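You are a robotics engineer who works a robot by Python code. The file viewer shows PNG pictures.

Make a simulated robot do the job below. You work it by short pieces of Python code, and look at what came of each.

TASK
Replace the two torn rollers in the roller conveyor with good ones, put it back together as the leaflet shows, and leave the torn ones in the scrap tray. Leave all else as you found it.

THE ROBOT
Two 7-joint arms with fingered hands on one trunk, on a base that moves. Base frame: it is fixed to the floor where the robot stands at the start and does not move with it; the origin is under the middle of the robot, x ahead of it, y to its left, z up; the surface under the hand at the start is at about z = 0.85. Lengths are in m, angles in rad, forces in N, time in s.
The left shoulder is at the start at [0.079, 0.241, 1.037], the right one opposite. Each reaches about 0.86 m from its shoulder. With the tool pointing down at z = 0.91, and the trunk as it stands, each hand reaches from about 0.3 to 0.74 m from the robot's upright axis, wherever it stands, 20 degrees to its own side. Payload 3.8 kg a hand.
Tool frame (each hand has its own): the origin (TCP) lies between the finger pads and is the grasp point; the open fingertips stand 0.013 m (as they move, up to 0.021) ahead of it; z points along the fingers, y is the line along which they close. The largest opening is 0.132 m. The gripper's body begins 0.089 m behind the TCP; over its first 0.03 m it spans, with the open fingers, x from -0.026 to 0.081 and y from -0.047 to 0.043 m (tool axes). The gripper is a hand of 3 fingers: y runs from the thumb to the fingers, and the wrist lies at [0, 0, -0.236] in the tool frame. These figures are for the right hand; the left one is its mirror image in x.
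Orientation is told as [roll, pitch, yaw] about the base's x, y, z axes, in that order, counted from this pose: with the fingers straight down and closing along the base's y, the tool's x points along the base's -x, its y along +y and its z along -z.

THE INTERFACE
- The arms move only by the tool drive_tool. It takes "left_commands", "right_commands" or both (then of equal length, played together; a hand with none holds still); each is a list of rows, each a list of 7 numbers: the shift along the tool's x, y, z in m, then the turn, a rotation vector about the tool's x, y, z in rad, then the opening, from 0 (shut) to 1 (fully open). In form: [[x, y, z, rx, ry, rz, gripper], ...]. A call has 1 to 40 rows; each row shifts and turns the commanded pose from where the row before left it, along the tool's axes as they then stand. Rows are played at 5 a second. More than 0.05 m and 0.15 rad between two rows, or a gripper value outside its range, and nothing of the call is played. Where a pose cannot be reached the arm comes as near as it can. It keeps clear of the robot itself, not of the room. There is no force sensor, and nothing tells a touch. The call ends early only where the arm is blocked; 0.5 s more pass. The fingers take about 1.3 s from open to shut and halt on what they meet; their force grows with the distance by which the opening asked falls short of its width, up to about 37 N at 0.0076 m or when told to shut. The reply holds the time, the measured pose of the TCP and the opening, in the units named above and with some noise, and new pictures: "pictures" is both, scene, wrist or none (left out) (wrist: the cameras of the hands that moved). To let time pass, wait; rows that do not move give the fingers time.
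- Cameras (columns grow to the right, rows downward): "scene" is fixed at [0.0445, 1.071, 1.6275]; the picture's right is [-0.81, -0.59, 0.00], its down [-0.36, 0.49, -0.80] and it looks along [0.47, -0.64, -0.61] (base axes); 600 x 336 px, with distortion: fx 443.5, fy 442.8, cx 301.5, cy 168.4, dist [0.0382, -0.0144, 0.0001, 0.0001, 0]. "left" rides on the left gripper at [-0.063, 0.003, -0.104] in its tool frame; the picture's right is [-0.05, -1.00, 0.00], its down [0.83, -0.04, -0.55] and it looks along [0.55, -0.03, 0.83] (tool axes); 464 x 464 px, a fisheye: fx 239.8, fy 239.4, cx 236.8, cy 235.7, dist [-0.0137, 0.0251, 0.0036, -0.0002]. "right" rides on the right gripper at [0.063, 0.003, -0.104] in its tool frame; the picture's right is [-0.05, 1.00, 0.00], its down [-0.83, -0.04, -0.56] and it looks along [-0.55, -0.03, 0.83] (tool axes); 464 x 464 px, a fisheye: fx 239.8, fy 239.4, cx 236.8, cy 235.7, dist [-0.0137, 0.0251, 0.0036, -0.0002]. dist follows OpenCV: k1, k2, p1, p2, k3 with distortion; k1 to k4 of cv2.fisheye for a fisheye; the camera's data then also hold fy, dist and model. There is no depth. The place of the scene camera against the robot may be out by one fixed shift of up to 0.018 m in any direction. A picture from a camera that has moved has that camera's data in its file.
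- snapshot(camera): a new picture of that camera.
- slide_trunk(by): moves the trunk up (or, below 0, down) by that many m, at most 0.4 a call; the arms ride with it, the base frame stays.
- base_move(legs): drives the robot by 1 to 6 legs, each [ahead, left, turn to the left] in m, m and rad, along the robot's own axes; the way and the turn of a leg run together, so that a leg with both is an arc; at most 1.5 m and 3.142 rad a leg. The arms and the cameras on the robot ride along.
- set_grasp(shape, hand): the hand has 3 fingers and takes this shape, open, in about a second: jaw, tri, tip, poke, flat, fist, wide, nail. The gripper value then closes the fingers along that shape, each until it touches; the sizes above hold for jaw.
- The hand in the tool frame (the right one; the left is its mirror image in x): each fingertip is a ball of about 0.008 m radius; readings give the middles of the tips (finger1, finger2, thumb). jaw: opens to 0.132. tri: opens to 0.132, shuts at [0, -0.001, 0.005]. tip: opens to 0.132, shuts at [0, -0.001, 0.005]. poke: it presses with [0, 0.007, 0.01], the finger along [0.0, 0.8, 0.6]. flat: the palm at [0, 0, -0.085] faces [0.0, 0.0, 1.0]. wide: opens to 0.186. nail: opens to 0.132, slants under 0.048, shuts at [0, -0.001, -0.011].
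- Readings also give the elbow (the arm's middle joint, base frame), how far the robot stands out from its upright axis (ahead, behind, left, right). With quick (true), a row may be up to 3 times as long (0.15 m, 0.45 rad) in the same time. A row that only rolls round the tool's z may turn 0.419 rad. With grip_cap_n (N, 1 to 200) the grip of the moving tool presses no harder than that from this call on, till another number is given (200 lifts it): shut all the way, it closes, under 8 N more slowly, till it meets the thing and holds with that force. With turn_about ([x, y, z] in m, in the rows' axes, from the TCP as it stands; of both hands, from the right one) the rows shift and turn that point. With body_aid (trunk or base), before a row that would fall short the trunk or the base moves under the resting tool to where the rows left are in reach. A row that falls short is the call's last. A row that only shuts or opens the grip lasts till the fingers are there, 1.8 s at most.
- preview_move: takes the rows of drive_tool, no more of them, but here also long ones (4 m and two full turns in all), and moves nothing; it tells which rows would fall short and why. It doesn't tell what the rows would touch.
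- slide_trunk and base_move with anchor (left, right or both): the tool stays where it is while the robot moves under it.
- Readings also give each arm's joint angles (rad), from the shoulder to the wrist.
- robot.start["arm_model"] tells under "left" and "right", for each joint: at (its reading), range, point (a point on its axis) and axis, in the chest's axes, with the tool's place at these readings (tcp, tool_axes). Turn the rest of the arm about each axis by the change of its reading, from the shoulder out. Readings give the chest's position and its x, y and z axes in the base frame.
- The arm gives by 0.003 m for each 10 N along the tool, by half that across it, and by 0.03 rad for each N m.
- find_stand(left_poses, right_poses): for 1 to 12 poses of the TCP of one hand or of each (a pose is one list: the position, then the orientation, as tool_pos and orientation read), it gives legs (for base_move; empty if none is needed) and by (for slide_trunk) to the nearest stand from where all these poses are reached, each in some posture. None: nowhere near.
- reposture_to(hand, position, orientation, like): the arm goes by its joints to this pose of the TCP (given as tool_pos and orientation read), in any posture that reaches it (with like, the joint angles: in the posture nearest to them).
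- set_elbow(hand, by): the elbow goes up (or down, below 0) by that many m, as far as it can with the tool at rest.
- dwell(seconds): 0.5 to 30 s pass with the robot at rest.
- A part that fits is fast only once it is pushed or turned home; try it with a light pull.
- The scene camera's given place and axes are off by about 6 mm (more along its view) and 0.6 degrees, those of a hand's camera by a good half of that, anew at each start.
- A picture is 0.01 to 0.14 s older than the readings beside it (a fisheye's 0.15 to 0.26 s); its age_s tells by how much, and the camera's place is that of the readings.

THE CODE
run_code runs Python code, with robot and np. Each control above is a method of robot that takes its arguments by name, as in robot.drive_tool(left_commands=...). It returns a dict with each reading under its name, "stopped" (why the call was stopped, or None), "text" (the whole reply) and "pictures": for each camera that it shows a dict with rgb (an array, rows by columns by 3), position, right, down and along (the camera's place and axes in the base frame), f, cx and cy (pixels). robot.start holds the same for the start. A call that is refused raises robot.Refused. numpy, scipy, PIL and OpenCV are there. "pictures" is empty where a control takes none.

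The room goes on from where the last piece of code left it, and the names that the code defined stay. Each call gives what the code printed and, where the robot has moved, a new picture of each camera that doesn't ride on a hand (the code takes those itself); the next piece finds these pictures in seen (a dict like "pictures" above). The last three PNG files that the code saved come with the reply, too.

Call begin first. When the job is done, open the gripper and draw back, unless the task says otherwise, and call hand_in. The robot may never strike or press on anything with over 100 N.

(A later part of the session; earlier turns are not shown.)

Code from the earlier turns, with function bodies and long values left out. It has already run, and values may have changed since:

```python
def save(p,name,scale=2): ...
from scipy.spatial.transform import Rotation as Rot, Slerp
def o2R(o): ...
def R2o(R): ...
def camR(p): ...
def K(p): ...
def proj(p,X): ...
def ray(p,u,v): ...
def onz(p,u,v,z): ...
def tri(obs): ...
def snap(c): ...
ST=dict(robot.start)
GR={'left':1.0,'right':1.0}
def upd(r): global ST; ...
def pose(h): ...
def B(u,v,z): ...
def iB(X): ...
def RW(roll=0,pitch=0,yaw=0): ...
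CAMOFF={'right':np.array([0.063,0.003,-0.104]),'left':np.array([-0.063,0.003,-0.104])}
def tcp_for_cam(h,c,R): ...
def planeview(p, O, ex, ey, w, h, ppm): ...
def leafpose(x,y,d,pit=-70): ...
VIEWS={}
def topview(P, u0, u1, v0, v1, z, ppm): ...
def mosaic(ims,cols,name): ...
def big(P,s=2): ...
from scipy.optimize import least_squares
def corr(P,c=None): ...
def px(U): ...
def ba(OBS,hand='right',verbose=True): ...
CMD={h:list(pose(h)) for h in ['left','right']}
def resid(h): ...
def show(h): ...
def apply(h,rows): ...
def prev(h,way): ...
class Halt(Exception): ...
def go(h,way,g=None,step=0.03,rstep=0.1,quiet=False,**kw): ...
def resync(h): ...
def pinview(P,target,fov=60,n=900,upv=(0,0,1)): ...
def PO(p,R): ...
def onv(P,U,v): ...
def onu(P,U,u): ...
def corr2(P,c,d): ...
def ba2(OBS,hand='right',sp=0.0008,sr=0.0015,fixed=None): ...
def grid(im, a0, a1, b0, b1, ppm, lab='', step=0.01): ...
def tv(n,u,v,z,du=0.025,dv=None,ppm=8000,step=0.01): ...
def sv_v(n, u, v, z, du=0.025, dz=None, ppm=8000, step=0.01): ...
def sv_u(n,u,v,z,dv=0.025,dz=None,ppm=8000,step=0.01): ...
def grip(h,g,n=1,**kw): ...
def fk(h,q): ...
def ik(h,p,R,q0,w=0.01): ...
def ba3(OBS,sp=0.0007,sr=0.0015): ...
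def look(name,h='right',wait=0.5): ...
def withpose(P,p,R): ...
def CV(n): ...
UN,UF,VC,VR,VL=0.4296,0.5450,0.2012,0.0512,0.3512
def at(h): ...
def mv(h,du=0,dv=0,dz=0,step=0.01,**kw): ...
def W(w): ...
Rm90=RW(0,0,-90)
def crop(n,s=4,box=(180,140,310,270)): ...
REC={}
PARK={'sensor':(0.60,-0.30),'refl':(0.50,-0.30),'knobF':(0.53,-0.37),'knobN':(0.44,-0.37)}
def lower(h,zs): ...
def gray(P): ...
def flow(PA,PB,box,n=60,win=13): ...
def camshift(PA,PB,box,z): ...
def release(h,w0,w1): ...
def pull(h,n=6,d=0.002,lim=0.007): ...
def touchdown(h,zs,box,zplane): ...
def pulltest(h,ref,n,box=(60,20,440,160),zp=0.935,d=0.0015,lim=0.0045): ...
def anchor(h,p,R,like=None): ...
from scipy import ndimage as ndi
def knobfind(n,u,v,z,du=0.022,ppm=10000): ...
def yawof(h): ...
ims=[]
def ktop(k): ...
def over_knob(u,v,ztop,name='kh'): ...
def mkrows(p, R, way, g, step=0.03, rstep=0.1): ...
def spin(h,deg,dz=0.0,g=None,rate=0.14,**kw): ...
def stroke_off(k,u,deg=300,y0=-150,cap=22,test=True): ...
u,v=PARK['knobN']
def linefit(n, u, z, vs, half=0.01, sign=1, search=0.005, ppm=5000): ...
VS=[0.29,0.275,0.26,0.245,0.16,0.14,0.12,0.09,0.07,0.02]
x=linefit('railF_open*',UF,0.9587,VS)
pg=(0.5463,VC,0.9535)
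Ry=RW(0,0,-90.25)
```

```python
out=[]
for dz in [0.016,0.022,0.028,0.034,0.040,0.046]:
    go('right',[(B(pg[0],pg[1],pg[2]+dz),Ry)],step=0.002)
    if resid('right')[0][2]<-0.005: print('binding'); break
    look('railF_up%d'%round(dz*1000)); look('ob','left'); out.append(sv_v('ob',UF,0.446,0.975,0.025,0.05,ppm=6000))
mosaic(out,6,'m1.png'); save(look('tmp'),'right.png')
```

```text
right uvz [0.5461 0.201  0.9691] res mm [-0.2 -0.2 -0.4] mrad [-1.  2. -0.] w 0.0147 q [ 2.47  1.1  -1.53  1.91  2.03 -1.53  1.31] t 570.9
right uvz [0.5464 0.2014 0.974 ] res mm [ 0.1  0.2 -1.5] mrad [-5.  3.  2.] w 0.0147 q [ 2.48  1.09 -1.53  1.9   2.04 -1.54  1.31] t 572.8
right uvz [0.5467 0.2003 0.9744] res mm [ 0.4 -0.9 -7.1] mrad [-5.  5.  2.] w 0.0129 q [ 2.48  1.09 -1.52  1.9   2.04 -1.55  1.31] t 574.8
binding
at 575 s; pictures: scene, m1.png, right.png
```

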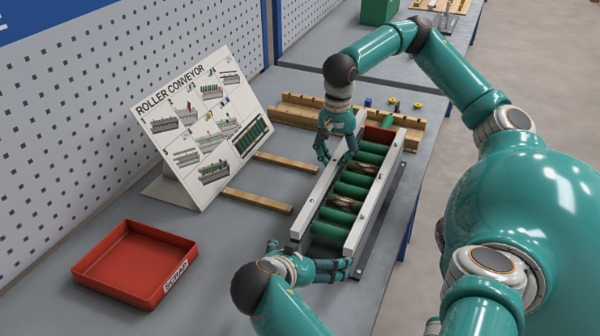

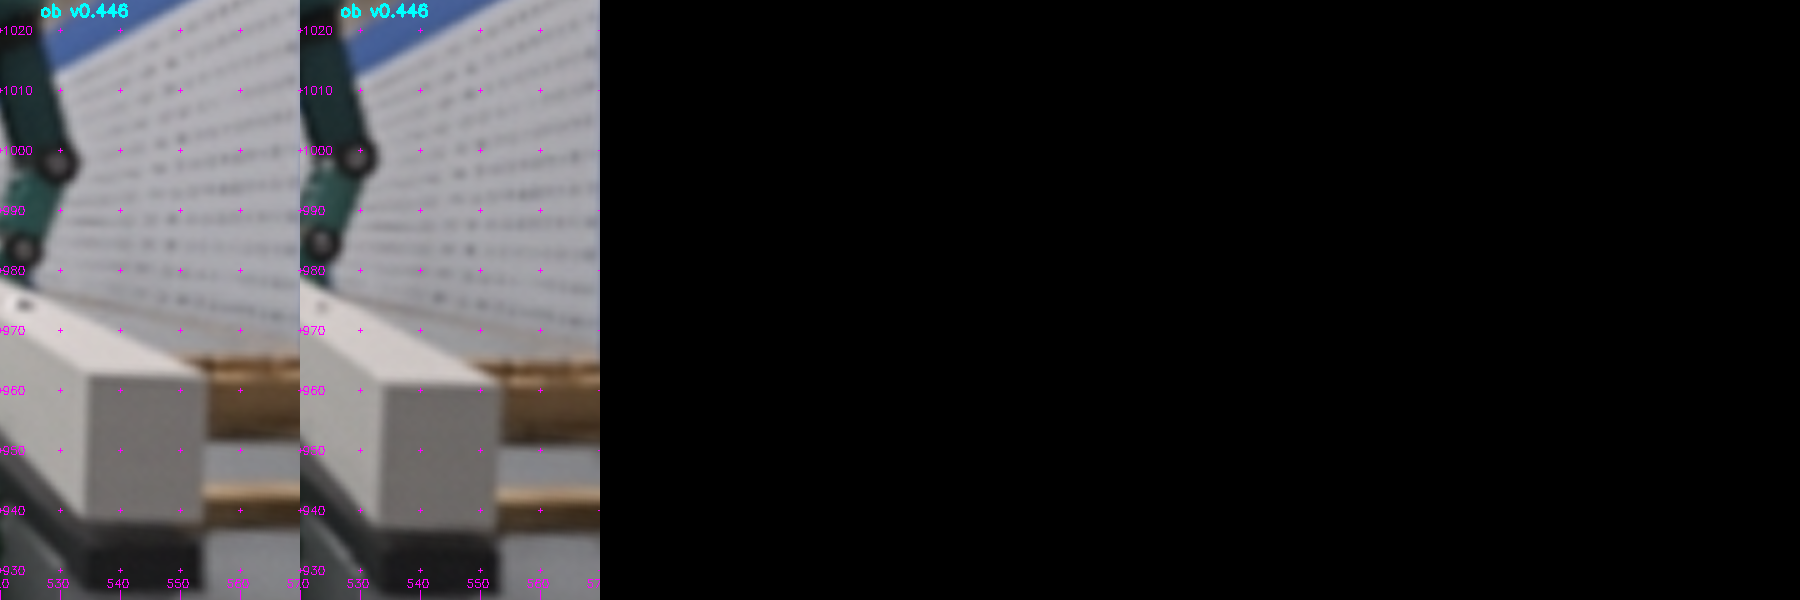

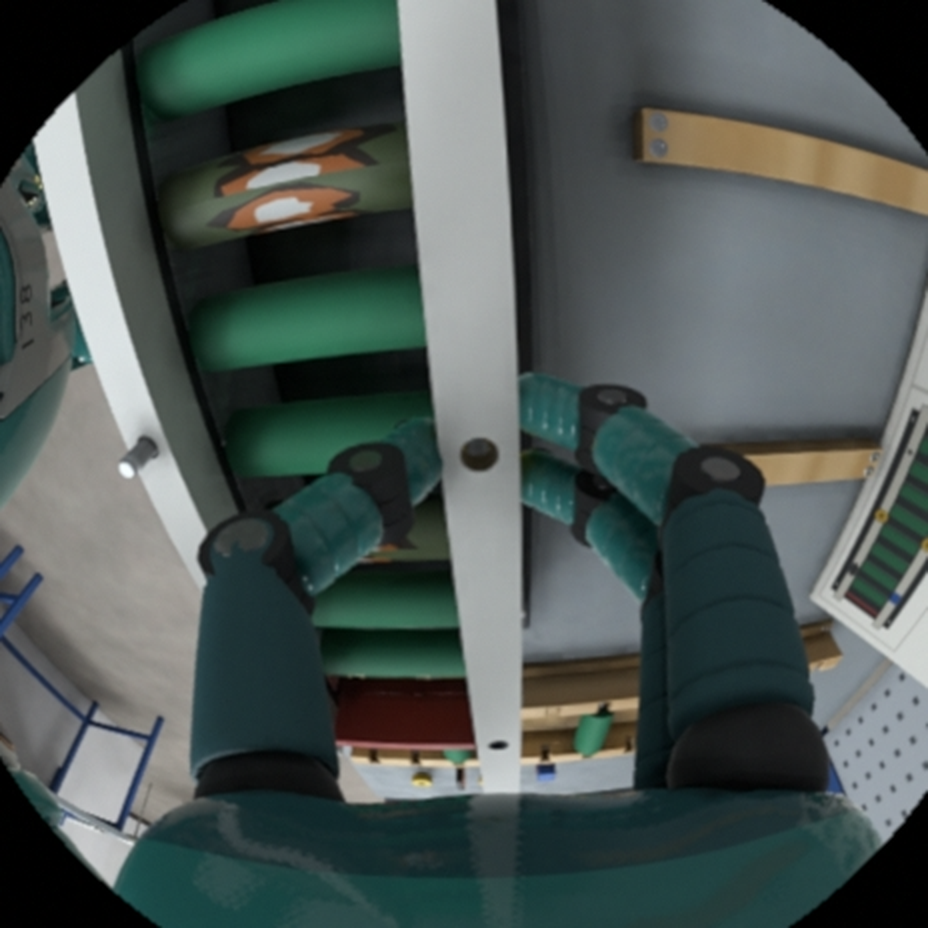

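```python
out=[]
for dz in [0.020,0.014,0.008,0.003,0.0]:
    go('right',[(B(pg[0],pg[1],pg[2]+dz),Ry)],step=0.002)
    look('ob','left'); out.append(sv_v('ob',UF,0.446,0.955,0.025,0.03,ppm=6000))
    if resid('right')[0][2]>0.005: print('binding'); break
mosaic(out,6,'m1.png'); save(look('tmp'),'right.png')
```

```text
right uvz [0.5461 0.2007 0.9749] res mm [-0.2 -0.5  1.4] mrad [-2.  2.  2.] w 0.0126 q [ 2.47  1.1  -1.52  1.9   2.03 -1.54  1.31] t 576.4
right uvz [0.5469 0.2008 0.97  ] res mm [ 0.6 -0.4  2.5] mrad [ 4. -2. -1.] w 0.0129 q [ 2.46  1.1  -1.52  1.91  2.02 -1.53  1.32] t 577.8
right uvz [0.5475 0.201  0.966 ] res mm [ 1.2 -0.2  4.5] mrad [ 6. -4. -1.] w 0.013 q [ 2.46  1.1  -1.52  1.92  2.02 -1.52  1.32] t 579.1
right uvz [0.5472 0.202  0.9606] res mm [0.9 0.8 4.1] mrad [ 6. -4. -2.] w 0.013 q [ 2.46  1.1  -1.55  1.92  2.02 -1.5   1.32] t 580.5
right uvz [0.5463 0.1992 0.9595] res mm [-0. -2.  6.] mrad [ 3. -5. -2.] w 0.013 q [ 2.46  1.1  -1.55  1.92  2.01 -1.5   1.32] t 581.6
binding
at 583 s; pictures: scene, m1.png, right.png
```

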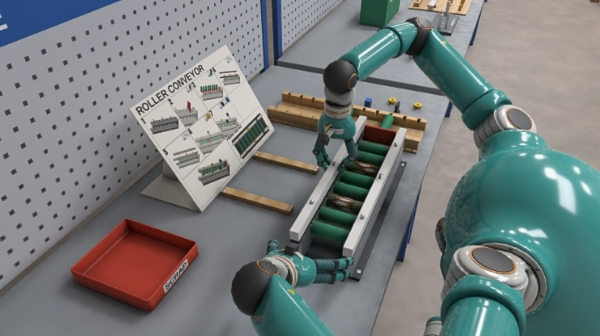

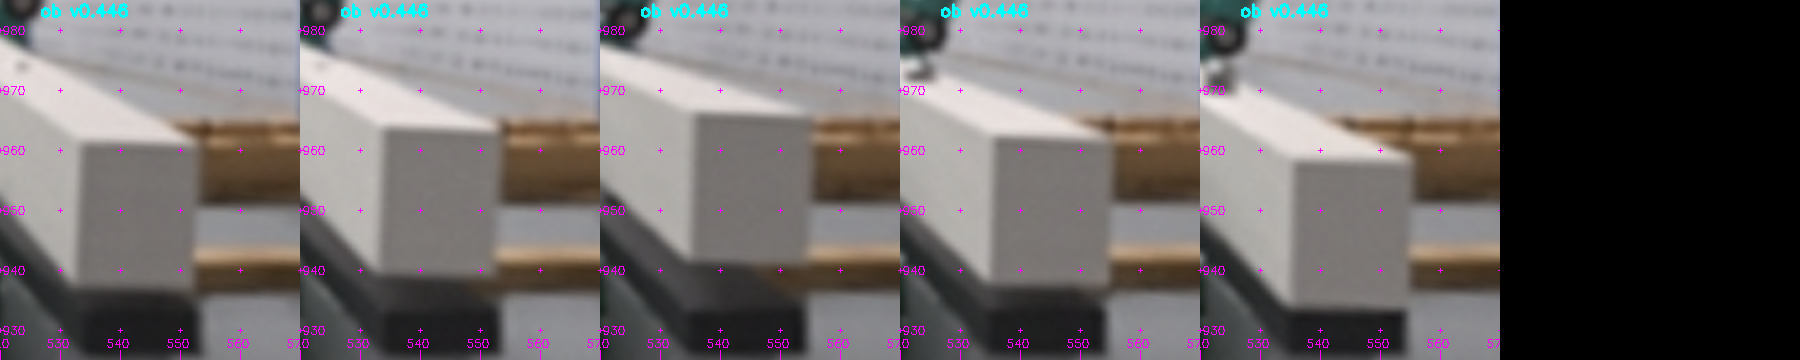

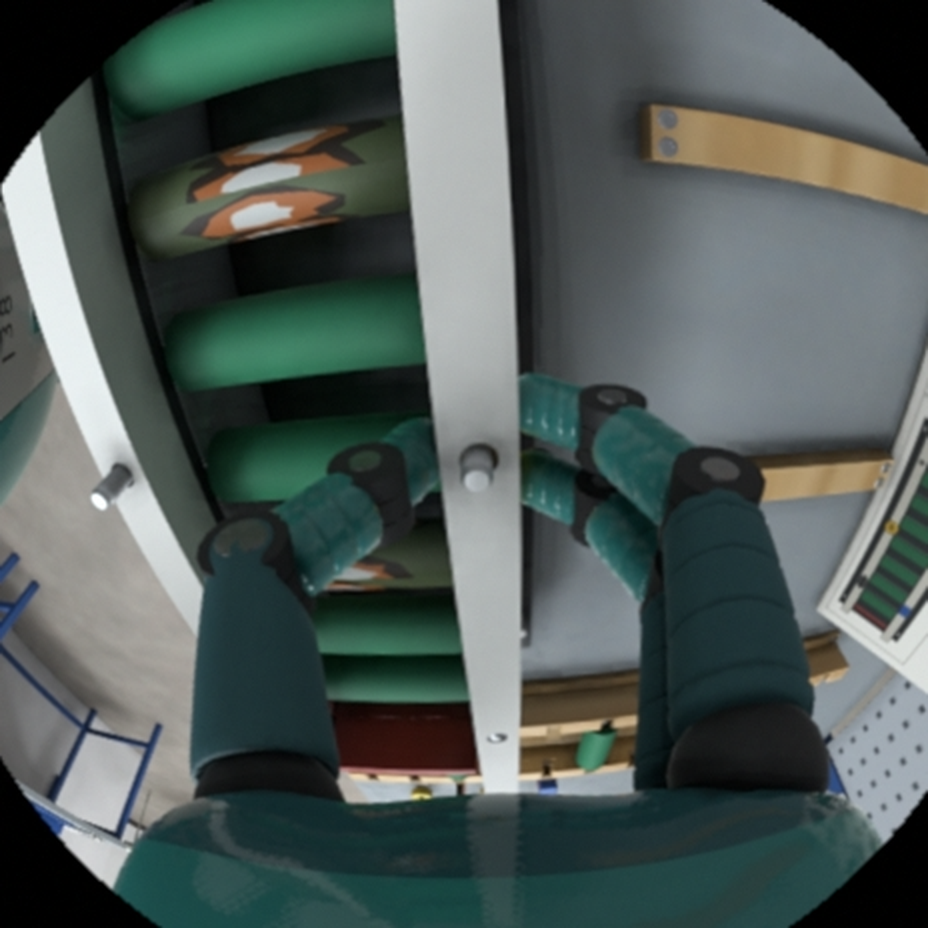

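```python
go('right',[(B(pg[0],pg[1],pg[2]+0.006),Ry)],step=0.002); look('t0')
release('right',0.014,0.034); look('t1',wait=1.0); look('ob','left')
mosaic([crop(n,4,(190,200,290,400)) for n in ['railF_open','t0','t1']]+[sv_v('ob',UF,0.446,0.955,0.025,0.03,ppm=8000)],4,'m1.png')
```

```text
right uvz [0.547  0.2001 0.9627] res mm [ 0.7 -1.1  3.2] mrad [ 5. -0. -0.] w 0.013 q [ 2.46  1.1  -1.54  1.92  2.02 -1.5   1.32] t 583.6
w 0.0349
at 588 s; pictures: scene, m1.png
```

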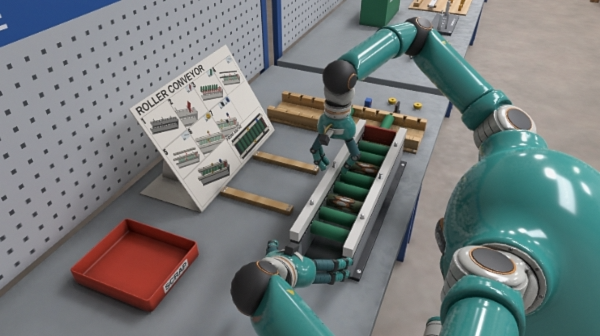

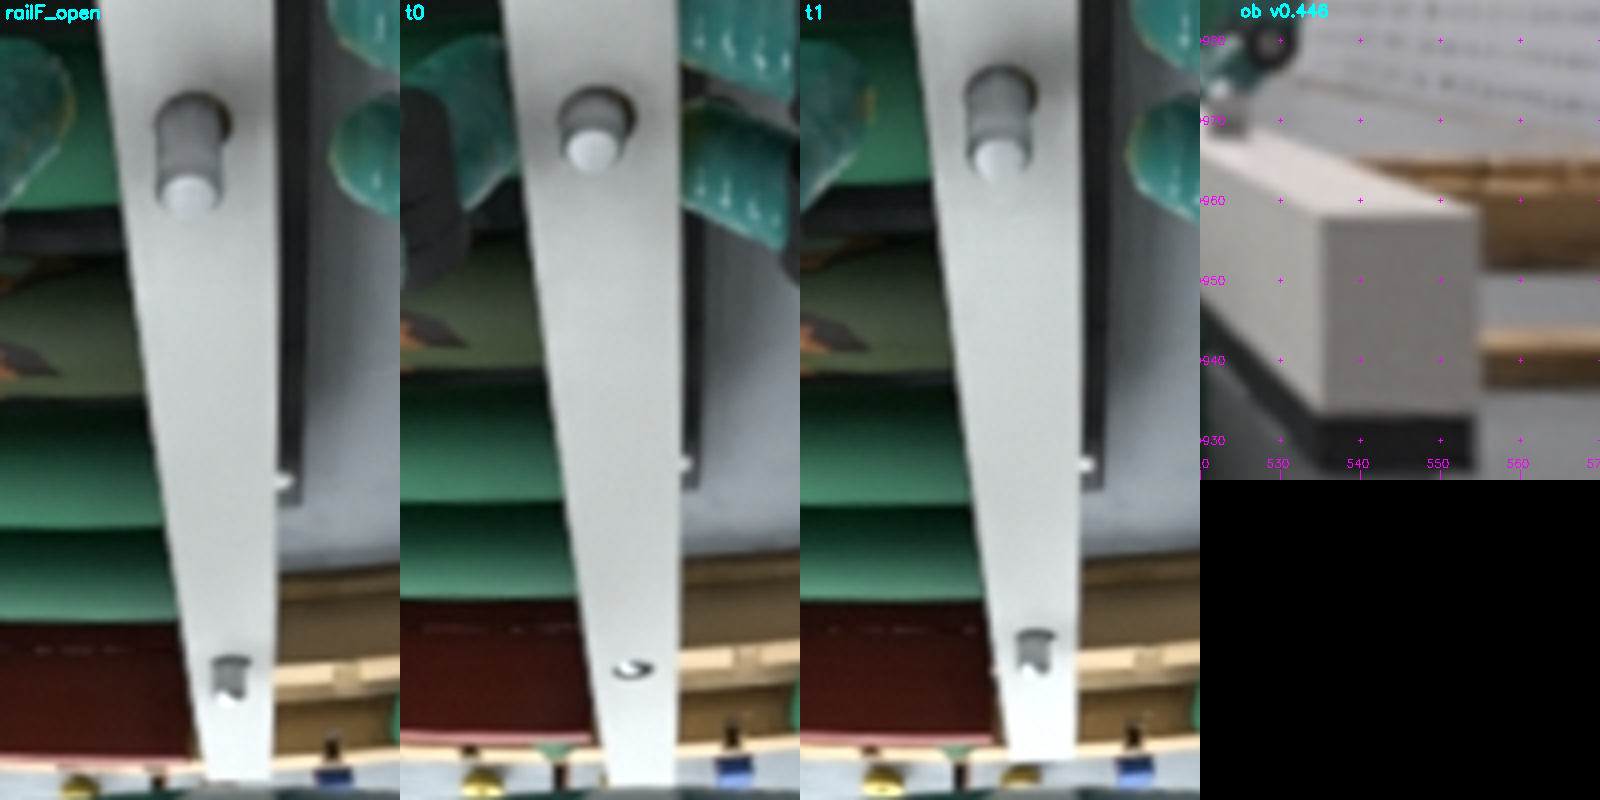

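```python
def go2(wl,wr,step=0.01,rstep=0.1,quiet=False,lim=0.008,**kw):
    # waypoints for both hands, played together
    rl=[];rr=[]; sl=list(CMD['left']); sr=list(CMD['right'])
    def adv(s,rows):
        p,R=s
        for r in rows: p=p+R@np.array(r[:3]); R=R@Rot.from_rotvec(r[3:6]).as_matrix()
        return [p,R]
    for a,b in zip(wl,wr):
        n=max(len(mkrows(*sl,[a],0,step,rstep)),len(mkrows(*sr,[b],0,step,rstep)))
        for s,w,h,rows in ((sl,a,'left',rl),(sr,b,'right',rr)):
            R1=s[1] if w[1] is None else w[1]; rv=Rot.from_matrix(s[1].T@R1).as_rotvec()
            way=[(s[0]+(w[0]-s[0])*i/n,s[1]@Rot.from_rotvec(rv*i/n).as_matrix()) for i in range(1,n+1)]
            new=mkrows(*s,way,GR[h],1,1); rows+=new; s[:]=adv(s,new)
    for i in range(0,len(rl),40):
        r=upd(robot.drive_tool(left_commands=rl[i:i+40],right_commands=rr[i:i+40],pictures='none',**kw))
        apply('left',rl[i:i+40]); apply('right',rr[i:i+40])
        if r['stopped']: print(r['text']); raise Halt(r['stopped'])
    if not quiet: show('left'); show('right')
    for h in CMD:
        if np.linalg.norm(resid(h)[0])>lim: show(h); raise Halt('large residual '+h)
def mv2(du=0,dv=0,dz=0,step=0.01,**kw):
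    d=B(du,dv,dz); go2([(CMD['left'][0]+d,None)],[(CMD['right'][0]+d,None)],step=step,**kw)
def grip2(g,n=1,**kw):
    GR['left']=GR['right']=g; rows=[[0,0,0,0,0,0,float(g)]]*n
    upd(robot.drive_tool(left_commands=rows,right_commands=rows,pictures='none',**kw))
    for h in CMD: print(h,'w',ST[h+'_gripper_width'],'tips',np.round(np.array(ST[h+'_fingertips'])*1000,1).tolist())
def look2(name,wait=0.5):
    look(name+'L','left',wait)
    r=robot.snapshot(camera='right'); P=r['pictures']['right']; h='right'
    P['tcp']=np.array(ST[h+'_tool_pos']); P['R']=o2R(ST[h+'_orientation']); P['hand']=h
    P['tips']=np.array(ST[h+'_fingertips']); P['cmd']=(CMD[h][0].copy(),CMD[h][1].copy()); VIEWS[name+'R']=P
VGR,VGL=-0.027,0.420
go('right',[(B(UF,VC,1.01),Rm90)],step=0.01)
go('right',[(B(UF,VGR,1.01),Rm90)],step=0.03)
wl=[(B(0.50,0.53,1.05),RW(0,30,90)),(B(0.53,0.48,1.05),RW(0,0,45)),(B(UF,0.45,1.04),RW(0,0,-45)),(B(UF,VGL,1.03),Rm90)]
prev('left',wl+[(B(UF,VGL,0.95),Rm90),(B(UF,VGL,1.02),Rm90),(B(0.68,VGL,1.01),Rm90),(B(0.785,VGL,0.93),Rm90),(B(0.785,VGL,0.88),Rm90)])
prev('right',[(B(UF,VGR,0.95),Rm90),(B(UF,VGR,1.02),Rm90),(B(0.68,VGR,1.01),Rm90),(B(0.785,VGR,0.93),Rm90),(B(0.785,VGR,0.88),Rm90)])
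```

```text
right uvz [0.5444 0.2014 1.0114] res mm [-0.6  0.2  1.4] mrad [ 0.  2. -2.] w 0.0348 q [ 2.52  1.1  -1.49  1.84  2.09 -1.61  1.29] t 589.7
right uvz [ 0.5469 -0.0281  1.0091] res mm [ 1.9 -1.1 -0.9] mrad [ 2.  2. -2.] w 0.0348 q [ 2.43  1.67 -1.5   1.89  2.   -1.77  0.78] t 591.8
every row is in reach
every row is in reach
at 592 s; pictures: scene
```

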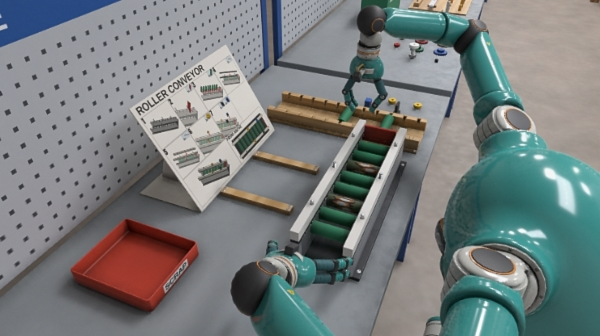

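```python
go('left',wl,g=W(0.034),step=0.03,rstep=0.12)
anchor('left',B(UF,VGL,1.02),Rm90)
go2([(B(UF,VGL,0.985),Rm90)],[(B(UF,VGR,0.985),Rm90)]); look2('h',1.0)
mosaic([big(VIEWS['hL']),big(VIEWS['hR'])],2,'m1.png')
mosaic([tv('hL*',UF,0.39,0.9587,0.03,0.08,ppm=8000),tv('hR*',UF,0.01,0.9587,0.03,0.08,ppm=8000)],1,'m2.png')
VSL=[0.31,0.325,0.375,0.39,0.41,0.43]; VSR=[0.09,0.075,0.03,0.015,-0.02,-0.033]
xl=linefit('hL*',UF,0.9587,VSL); xr=linefit('hR*',UF,0.9587,VSR)
```

```text
left uvz [0.5436 0.4226 1.0315] res mm [-1.4  2.6  1.5] mrad [ 1. -4.  8.] w 0.032 q [ 2.33  1.14 -1.17  1.85 -1.12  1.83 -1.82] t 598.7
left uvz [0.545  0.4204 1.0211] res mm [-0.   0.4  1.1] mrad [ 3. -5. -2.] w 0.032 q [ 2.27  1.13 -1.12  1.86 -1.16  1.84 -1.81] t 599.4
left uvz [0.5449 0.4205 0.9845] res mm [-0.1  0.5 -0.5] mrad [ 1. -5. -2.] w 0.032 q [ 2.2   1.13 -1.14  1.93 -1.21  1.78 -1.79] t 600.7
right uvz [ 0.5466 -0.0272  0.9867] res mm [ 1.6 -0.2  1.7] mrad [ 0.  2. -2.] w 0.0348 q [ 2.42  1.68 -1.56  1.94  1.97 -1.71  0.78] t 600.7
hL* u 0.5460 slope 2.0 mrad width [20.4 20.4 20.4 20.4 20.2 19.9] res [ 0. -0. -0.  0. -0.  0.]
hR* u 0.5453 slope -3.4 mrad width [20.1 20.1 20.2 20.  19.8 20.1] res [ 0. -0. -0. -0.  0.  0.]
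at 602 s; pictures: scene, m1.png, m2.png
```

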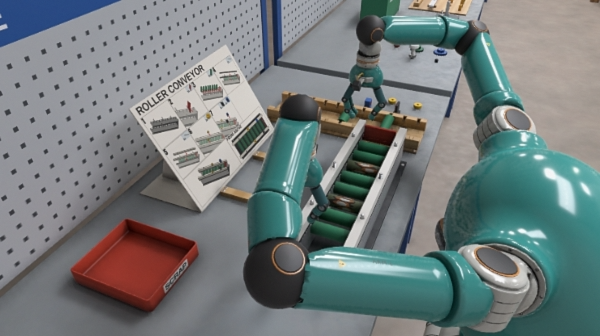

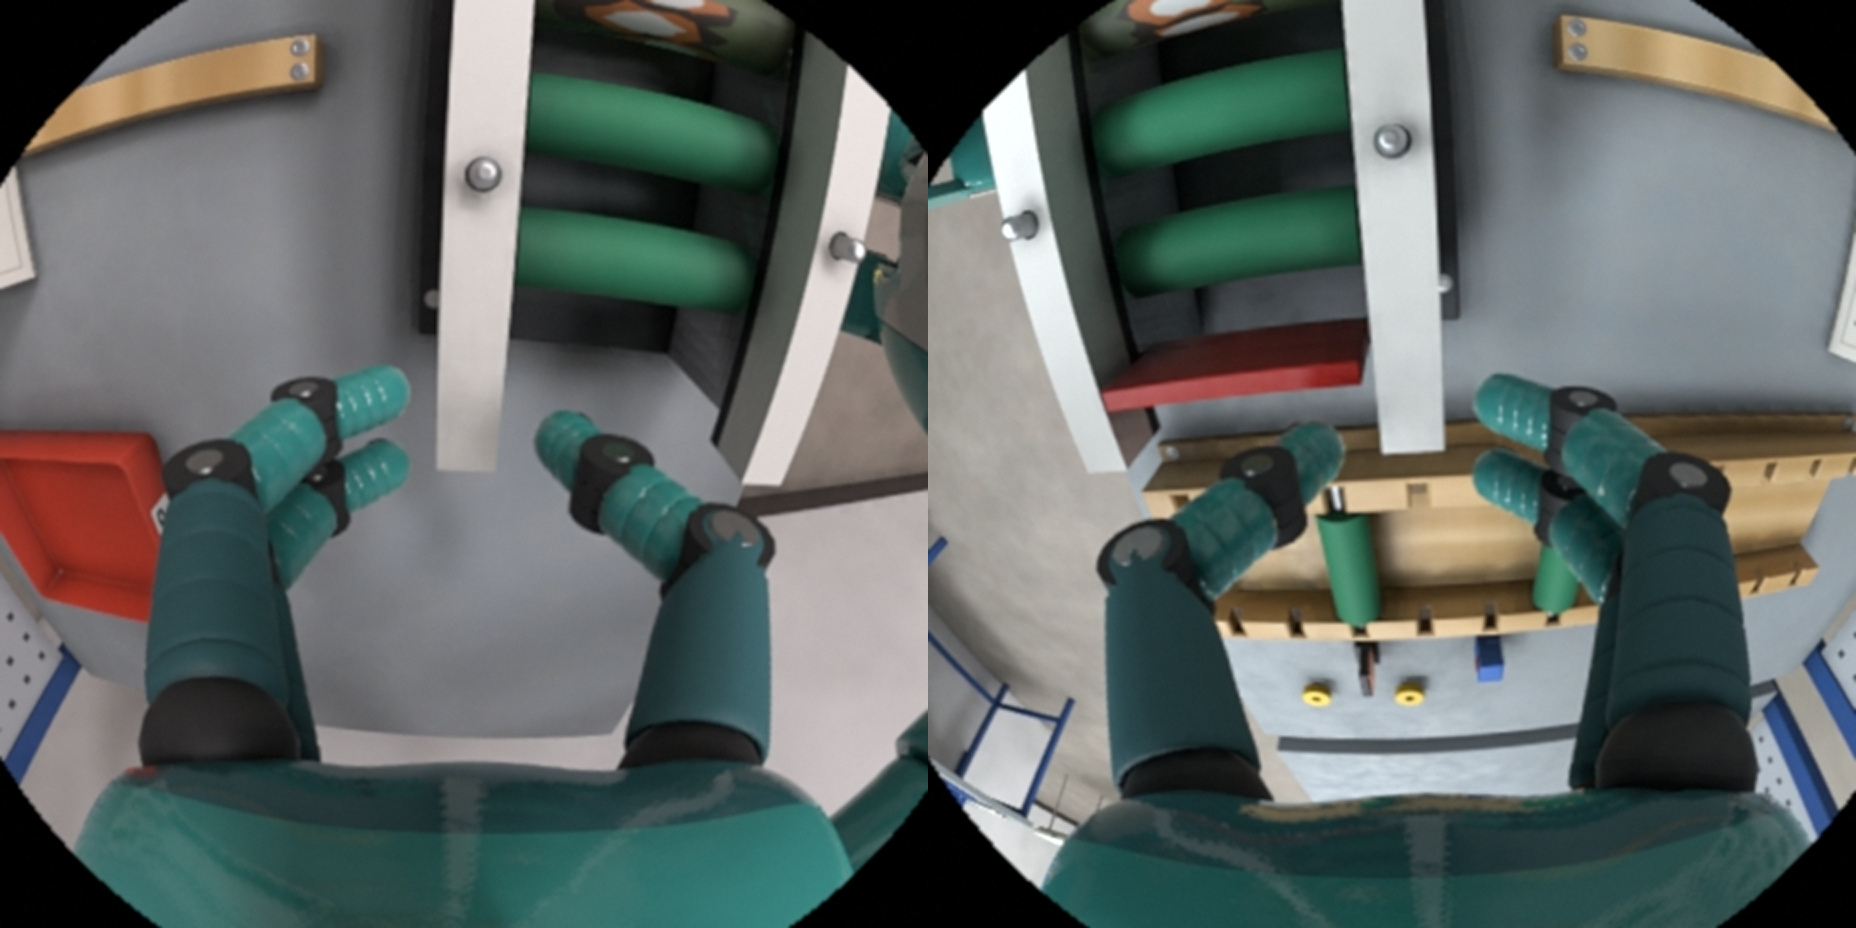

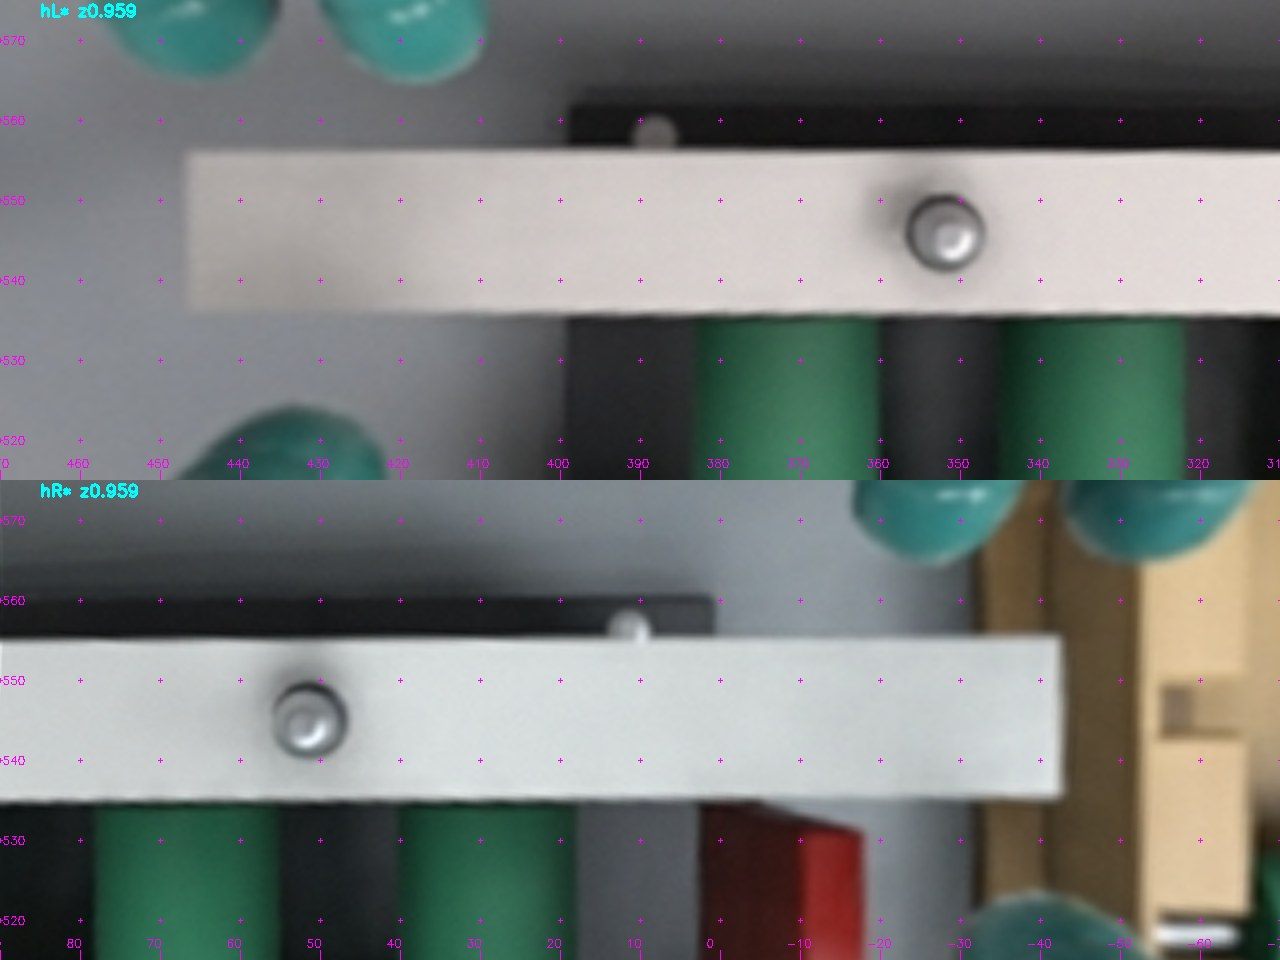

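```python
VGR=-0.029
def centre2(name,u,z,VSL,VSR,sign=1,offs=(-0.0002,0.0006),n=2,tol=0.0004):
    for i in range(n):
        look2(name,0.8)
        xl=linefit(name+'L*',u if np.isscalar(u) else u[0],z,VSL,sign=sign); xr=linefit(name+'R*',u if np.isscalar(u) else u[1],z,VSR,sign=sign)
        dl=xl[0]+offs[0]-at('left')[0]; dr=xr[0]+offs[1]-at('right')[0]
        print('shift mm',round(dl*1000,1),round(dr*1000,1))
        if max(abs(dl),abs(dr))<tol or i==n-1: break
        go2([(CMD['left'][0]+B(dl,0,0),None)],[(CMD['right'][0]+B(dr,0,0),None)],quiet=True)
    return xl,xr
go2([(B(xl[0]-0.0002,VGL,0.9535),Rm90)],[(B(xr[0]+0.0006,VGR,0.9535),Rm90)],step=0.007)
VSL=[0.32,0.33,0.37,0.385,0.40]; VSR=[0.075,0.065,0.03,0.015,0.0]
centre2('railF_open',UF,0.9587,VSL,VSR,n=3)
grip2(0,grip_cap_n=12); look2('railF_closed')
REC['railF']=dict(L=at('left').copy(),R=at('right').copy())
mv2(dz=0.006,step=0.002); mv2(dz=0.006,step=0.002); look2('railF_up12')
def pair(names,s=3,box=(170,20,310,270)): return [crop(n+h,s,box) for h in 'LR' for n in names]
mosaic(pair(['railF_closed','railF_up12']),4,'m1.png')
```

```text
left uvz [0.5451 0.4196 0.954 ] res mm [-0.7 -0.4  0.5] mrad [ 1. -5. -2.] w 0.032 q [ 2.14  1.14 -1.15  1.98 -1.26  1.73 -1.78] t 603.0
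right uvz [ 0.5459 -0.0274  0.9522] res mm [-0.   1.6 -1.3] mrad [ 0.  2. -2.] w 0.0348 q [ 2.35  1.7  -1.57  1.99  1.93 -1.63  0.79] t 603.0
railF_openL* u 0.5463 slope 2.2 mrad width [20.3 20.3 20.3 20.4 20.2] res [ 0. -0. -0.  0.  0.]
railF_openR* u 0.5467 slope -3.5 mrad width [20.1 20.1 20.2 20.2 20.2] res [ 0.   0.  -0.  -0.   0.1]
shift mm 0.3 1.4
railF_openL* u 0.5457 slope 1.5 mrad width [20.3 20.3 20.3 20.3 20.2] res [ 0.  -0.  -0.1  0.   0. ]
railF_openR* u 0.5466 slope -2.3 mrad width [20.1 20.1 20.1 20.1 20.1] res [ 0.  -0.  -0.1 -0.   0. ]
shift mm -0.6 -0.1
railF_openL* u 0.5451 slope 1.5 mrad width [20.3 20.3 20.3 20.3 20.2] res [ 0.  -0.  -0.1  0.   0. ]
railF_openR* u 0.5465 slope -2.3 mrad width [20.1 20.1 20.1 20.1 20.1] res [ 0.  -0.  -0.1 -0.   0.1]
shift mm -0.6 -0.1
left w 0.015 tips [[-12.6, 15.8, 4.7], [12.2, 16.3, 5.6], [0.1, -16.2, 4.1]]
right w 0.0155 tips [[11.7, 15.1, 5.8], [-12.5, 14.2, 4.9], [0.1, -17.0, 4.2]]
left uvz [0.5458 0.4191 0.9593] res mm [ 0.3 -0.9 -0.2] mrad [ 1. -5. -2.] w 0.0152 q [ 2.15  1.13 -1.14  1.96 -1.25  1.74 -1.78] t 609.4
right uvz [ 0.5489 -0.0282  0.9581] res mm [ 1.7  0.8 -1.4] mrad [ 0.  2. -2.] w 0.0155 q [ 2.36  1.69 -1.56  1.97  1.94 -1.65  0.78] t 609.4
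left uvz [0.5465 0.4188 0.9647] res mm [ 1.  -1.2 -0.8] mrad [ 1. -6. -2.] w 0.0152 q [ 2.16  1.14 -1.16  1.96 -1.24  1.74 -1.78] t 610.2
right uvz [ 0.5476 -0.0285  0.9645] res mm [ 0.4  0.5 -1. ] mrad [ 0.  2. -2.] w 0.015 q [ 2.37  1.69 -1.56  1.96  1.94 -1.66  0.78] t 610.2
at 611 s; pictures: scene, m1.png
```

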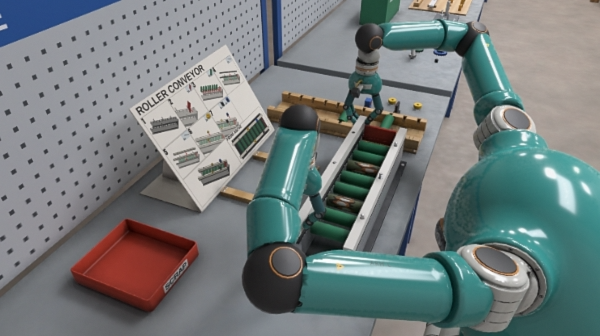

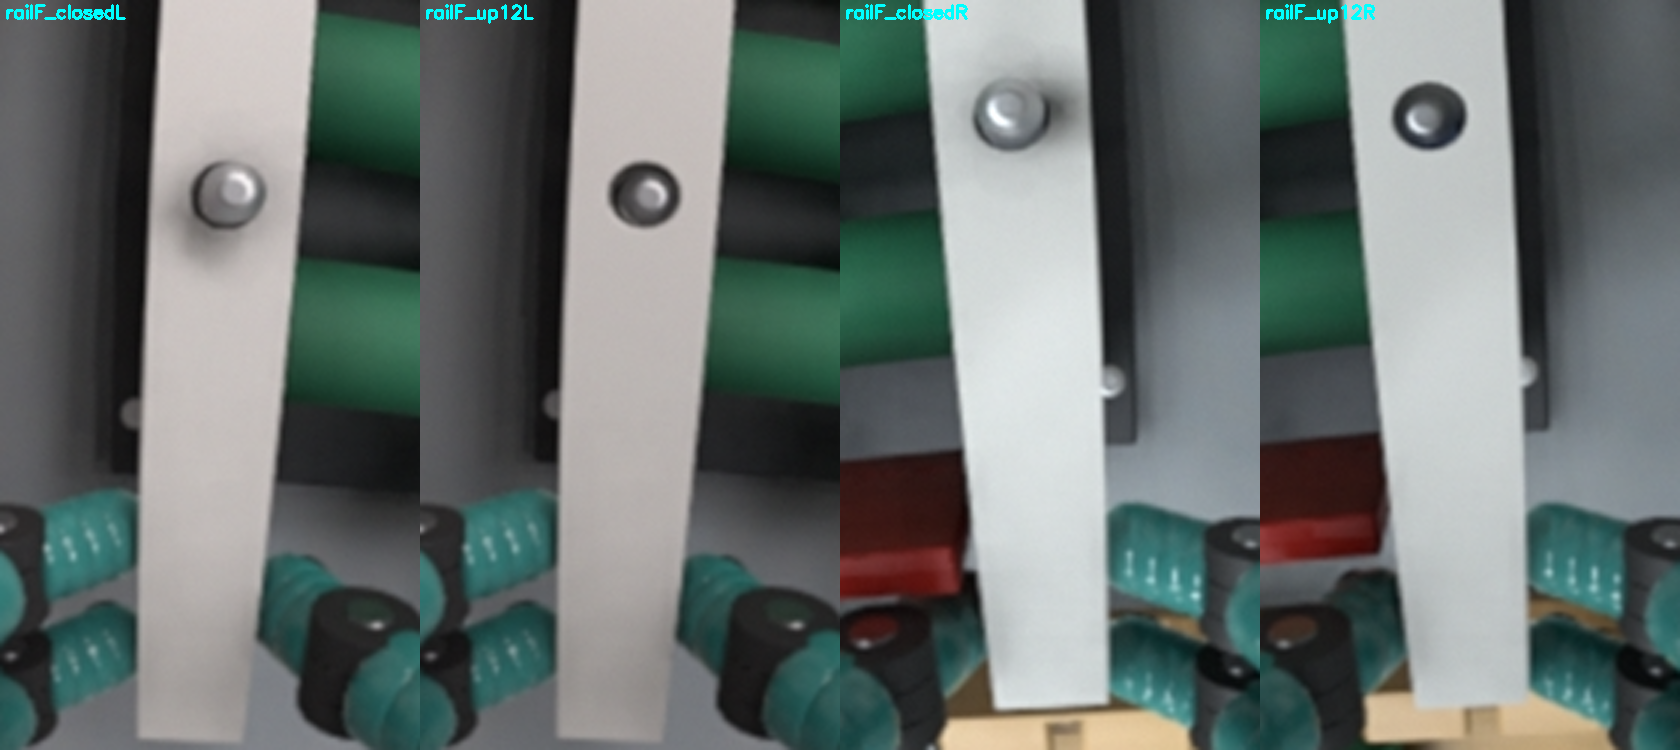

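```python
def lift2(name,heights,base,step=0.002):
    for dz in heights:
        go2([(B(*base['L'])+B(0,0,dz/1000),None)],[(B(*base['R'])+B(0,0,dz/1000),None)],step=step,quiet=True)
        look2('%s%d'%(name,dz)); print(dz,[np.round(resid(h)[0]*1000,1) for h in CMD],[ST[h+'_gripper_width'] for h in CMD])
        if max(abs(resid(h)[0][2]) for h in CMD)>0.004: print('binding'); return False
    return True
ok=lift2('railF_up',[18,24,30,36,42,48],REC['railF'])
if ok: mosaic([crop('railF_up%d%s'%(d,h),6,(215,35,275,115)) for h in 'LR' for d in [24,30,36,42,48]],5,'m1.png')
```

```text
18 [array([-0.3,  0.4,  0.3]), array([ 1.1, -0.8, -0.9])] [0.0151, 0.015]
24 [array([-0. ,  0.4, -0.1]), array([ 0. , -0.6,  0.7])] [0.0151, 0.015]
30 [array([-1.3,  0.5,  2.3]), array([0.1, 0.1, 0.3])] [0.0151, 0.015]
36 [array([0.8, 0.9, 1. ]), array([ 1. ,  0.1, -0. ])] [0.0151, 0.015]
42 [array([ 1. , -0.5,  0.5]), array([ 0.8, -0.1, -0.1])] [0.0151, 0.015]
48 [array([-0.8,  0.6,  0.1]), array([-0.2, -0.4, -1.2])] [0.0151, 0.0149]
at 620 s; pictures: scene, m1.png
```

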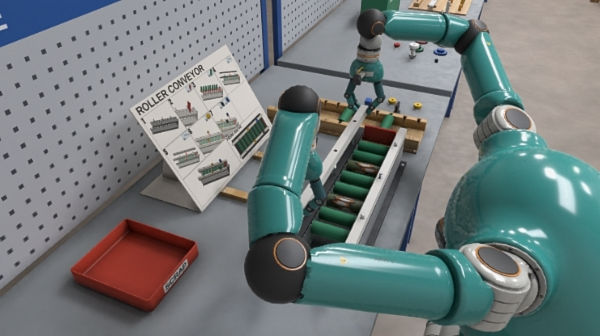

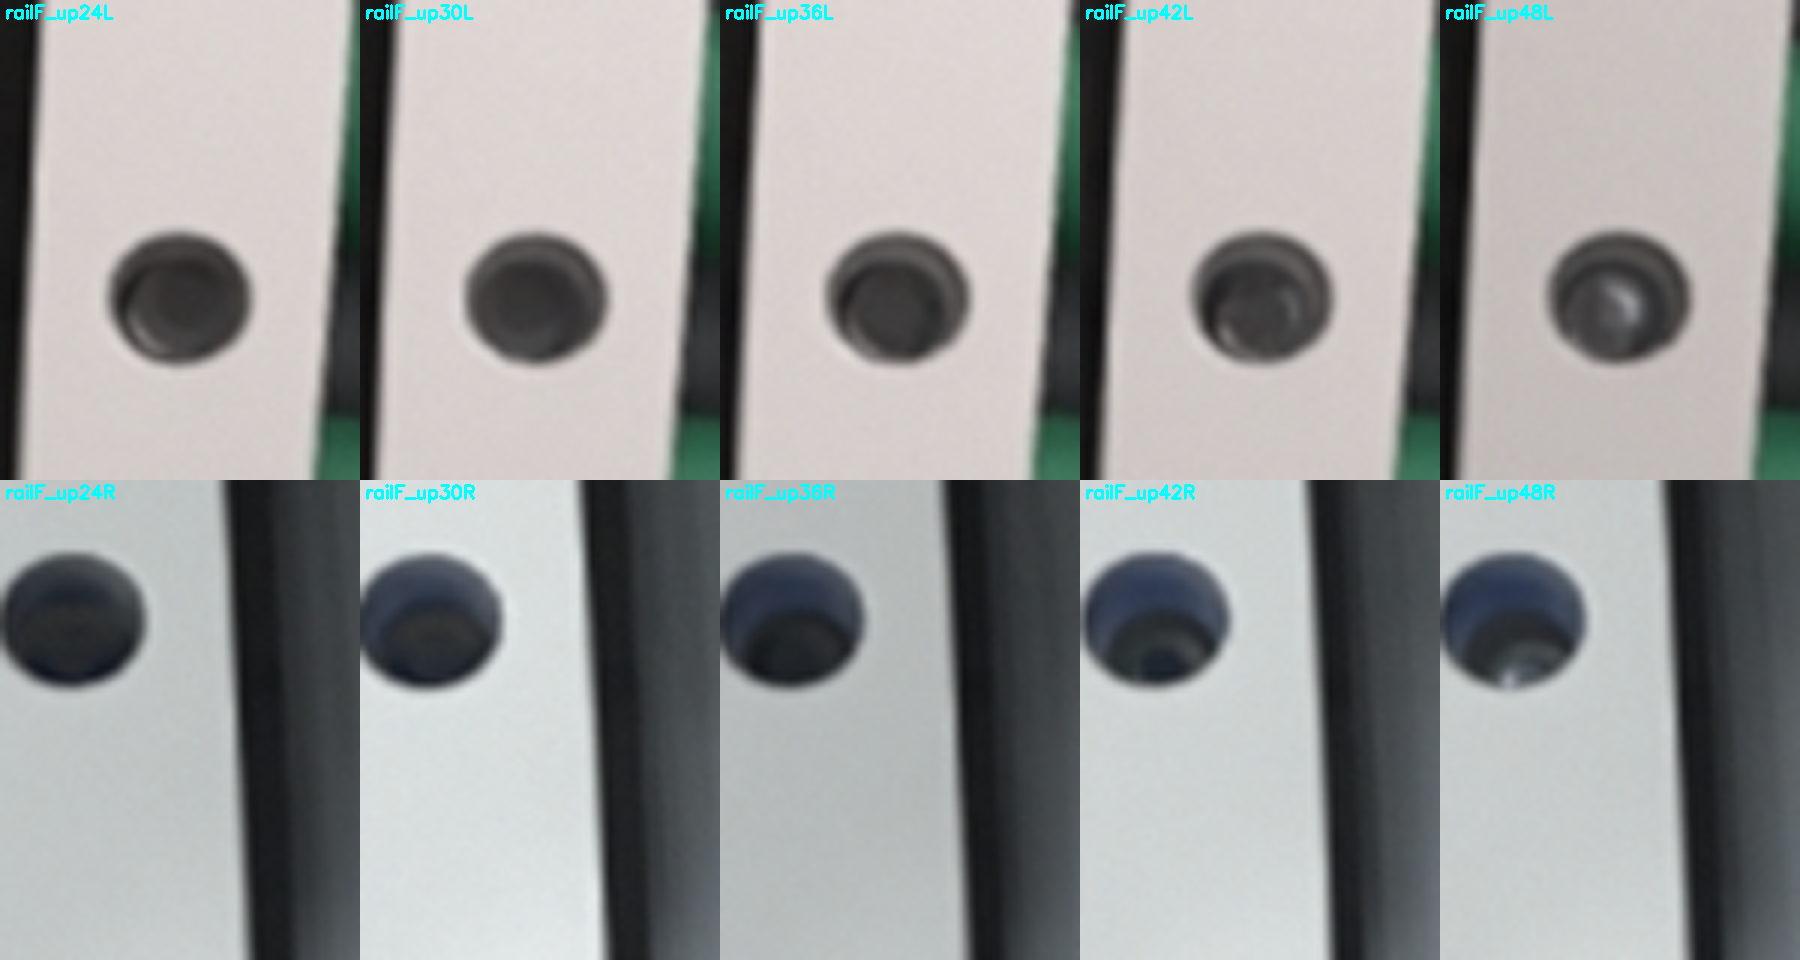

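```python
def carry(pts,step=0.012):
    # pts: list of (u,z) of the mean of both TCPs
    for u,z in pts:
        m=(at('left')+at('right'))/2; mv2(du=u-m[0],dz=z-m[2],step=step,quiet=True)
    show('left'); show('right')
mv2(dz=0.01,step=0.005,quiet=True)
carry([(0.63,1.011),(0.70,0.97),(0.785,0.915)])
carry([(0.785,0.892)],step=0.006); look2('t',1.0)
mosaic([big(VIEWS['tL']),big(VIEWS['tR'])],2,'m1.png')
```

```text
left uvz [0.7857 0.42   0.9166] res mm [1.6 0.  1.6] mrad [ 2.  1. -1.] w 0.0151 q [ 2.19  0.59 -1.35  0.6  -1.48  1.7  -2.65] t 626.7
right uvz [ 0.7857 -0.0278  0.9143] res mm [-0.1  1.2 -0.7] mrad [ 0.  4. -2.] w 0.0148 q [ 2.17  0.92 -1.56  0.62  1.82 -1.65  0.17] t 626.7
left uvz [0.7855 0.4207 0.8913] res mm [ 1.4  0.7 -0.7] mrad [ 4. -1. -1.] w 0.0151 q [ 2.15  0.61 -1.35  0.66 -1.48  1.66 -2.62] t 627.8
right uvz [ 0.7851 -0.0302  0.8921] res mm [-0.7 -1.2  0.1] mrad [ 0.  2. -2.] w 0.0148 q [ 2.13  0.94 -1.55  0.66  1.82 -1.61  0.19] t 627.8
at 629 s; pictures: scene, m1.png
```

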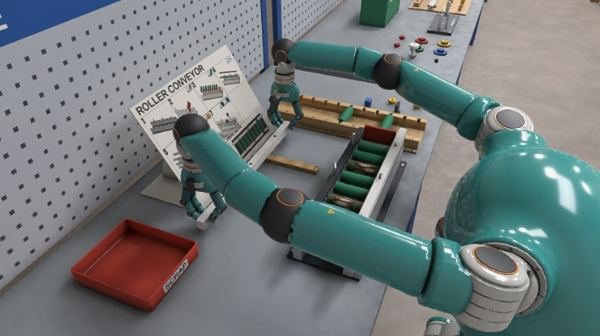

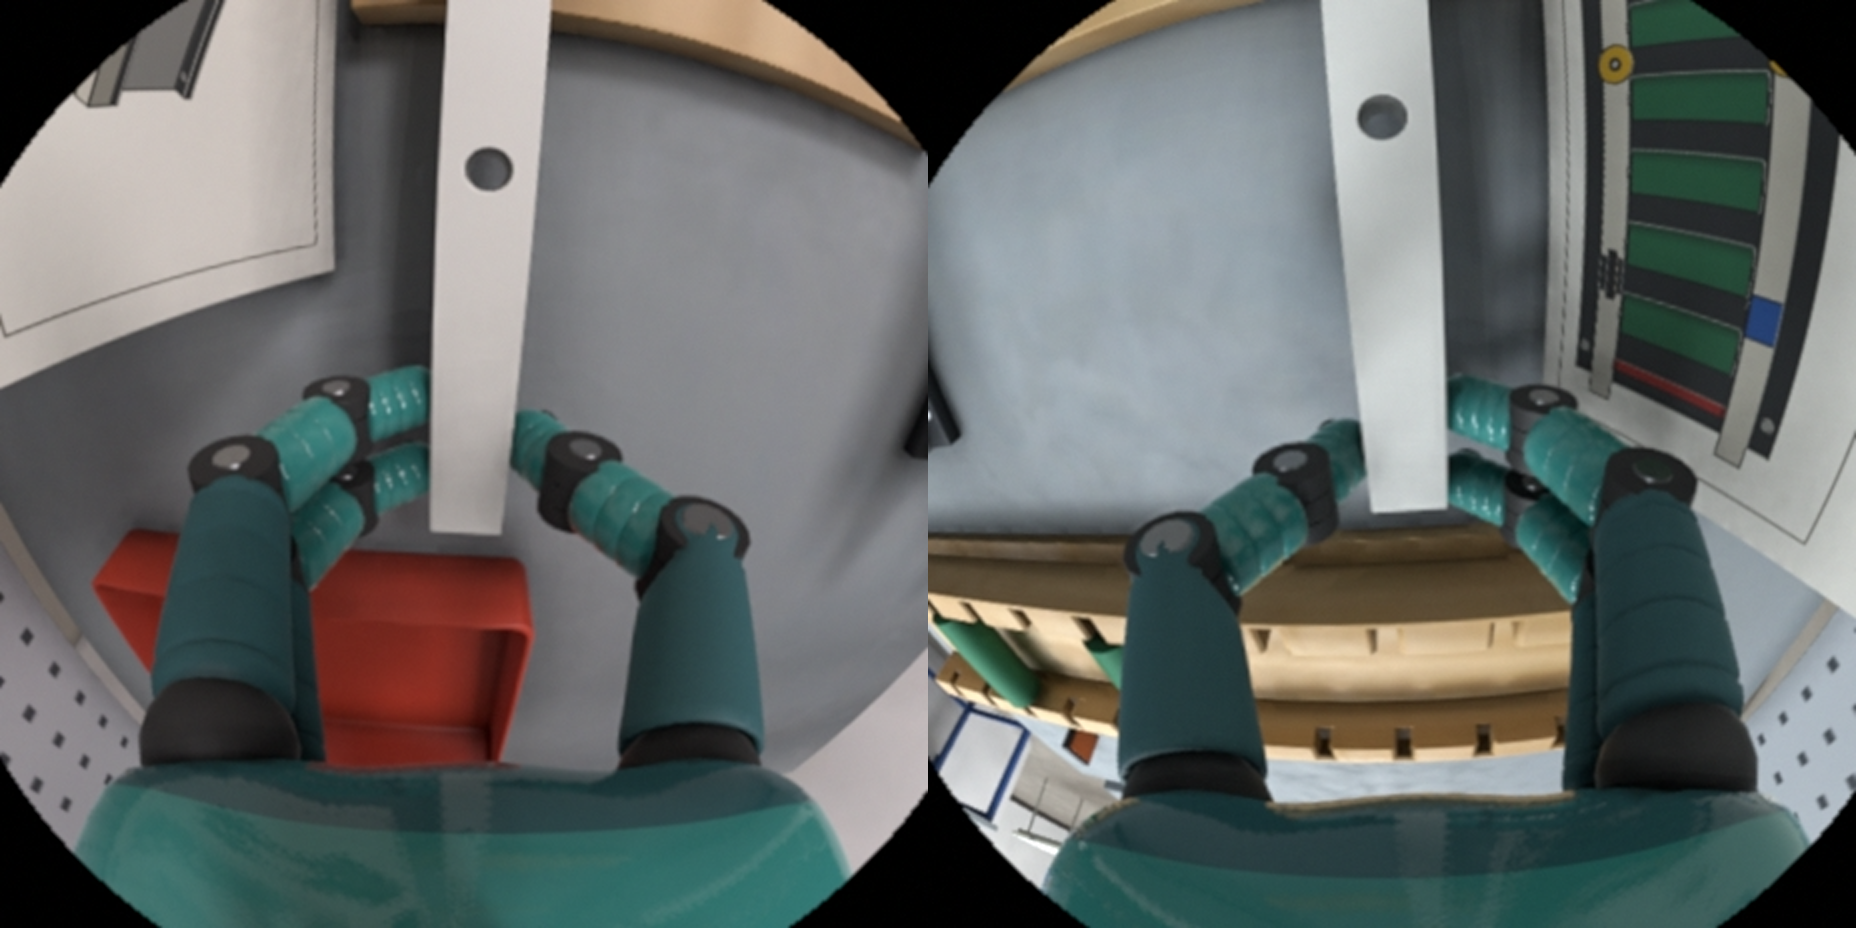

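```python
def lower2(zs,boxL,boxR):
    look2('d0'); prevL,prevR=VIEWS['d0L'],VIEWS['d0R']
    for z in zs:
        m=(at('left')+at('right'))/2; mv2(dz=z-m[2],step=0.002,quiet=True); look2('d')
        f=[]
        for A,Bv,box in ((prevL,VIEWS['dL'],boxL),(prevR,VIEWS['dR'],boxR)):
            a,b=flow(A,Bv,box); f.append(np.median(np.linalg.norm(b-a,axis=1)))
        prevL,prevR=VIEWS['dL'],VIEWS['dR']
        rz=[((VIEWS['d'+k]['position']-CMD[h][1]@CAMOFF[h])[2]+VIEWS['d'+k]['tcp'][2])/2-at(h)[2] for k,h in (('L','left'),('R','right'))]
        print('z %.4f flow px'%z,np.round(f,2),'res z',np.round(np.array(rz)*1000,1))
        if min(rz)>0.0018 or max(rz)>0.004: break
lower2([0.889,0.8875,0.886,0.8845,0.883,0.8815],(20,10,170,170),(320,10,440,200))
```

```text
z 0.8890 flow px [3.95 3.09] res z [-0.2 -0.2]
z 0.8875 flow px [1.94 2.43] res z [-0.9 -1. ]
z 0.8860 flow px [1.33 0.88] res z [0.  0.5]
z 0.8845 flow px [1.17 1.26] res z [1.6 1.1]
z 0.8830 flow px [0.56 0.52] res z [3.  2.4]
at 634 s; pictures: scene
```

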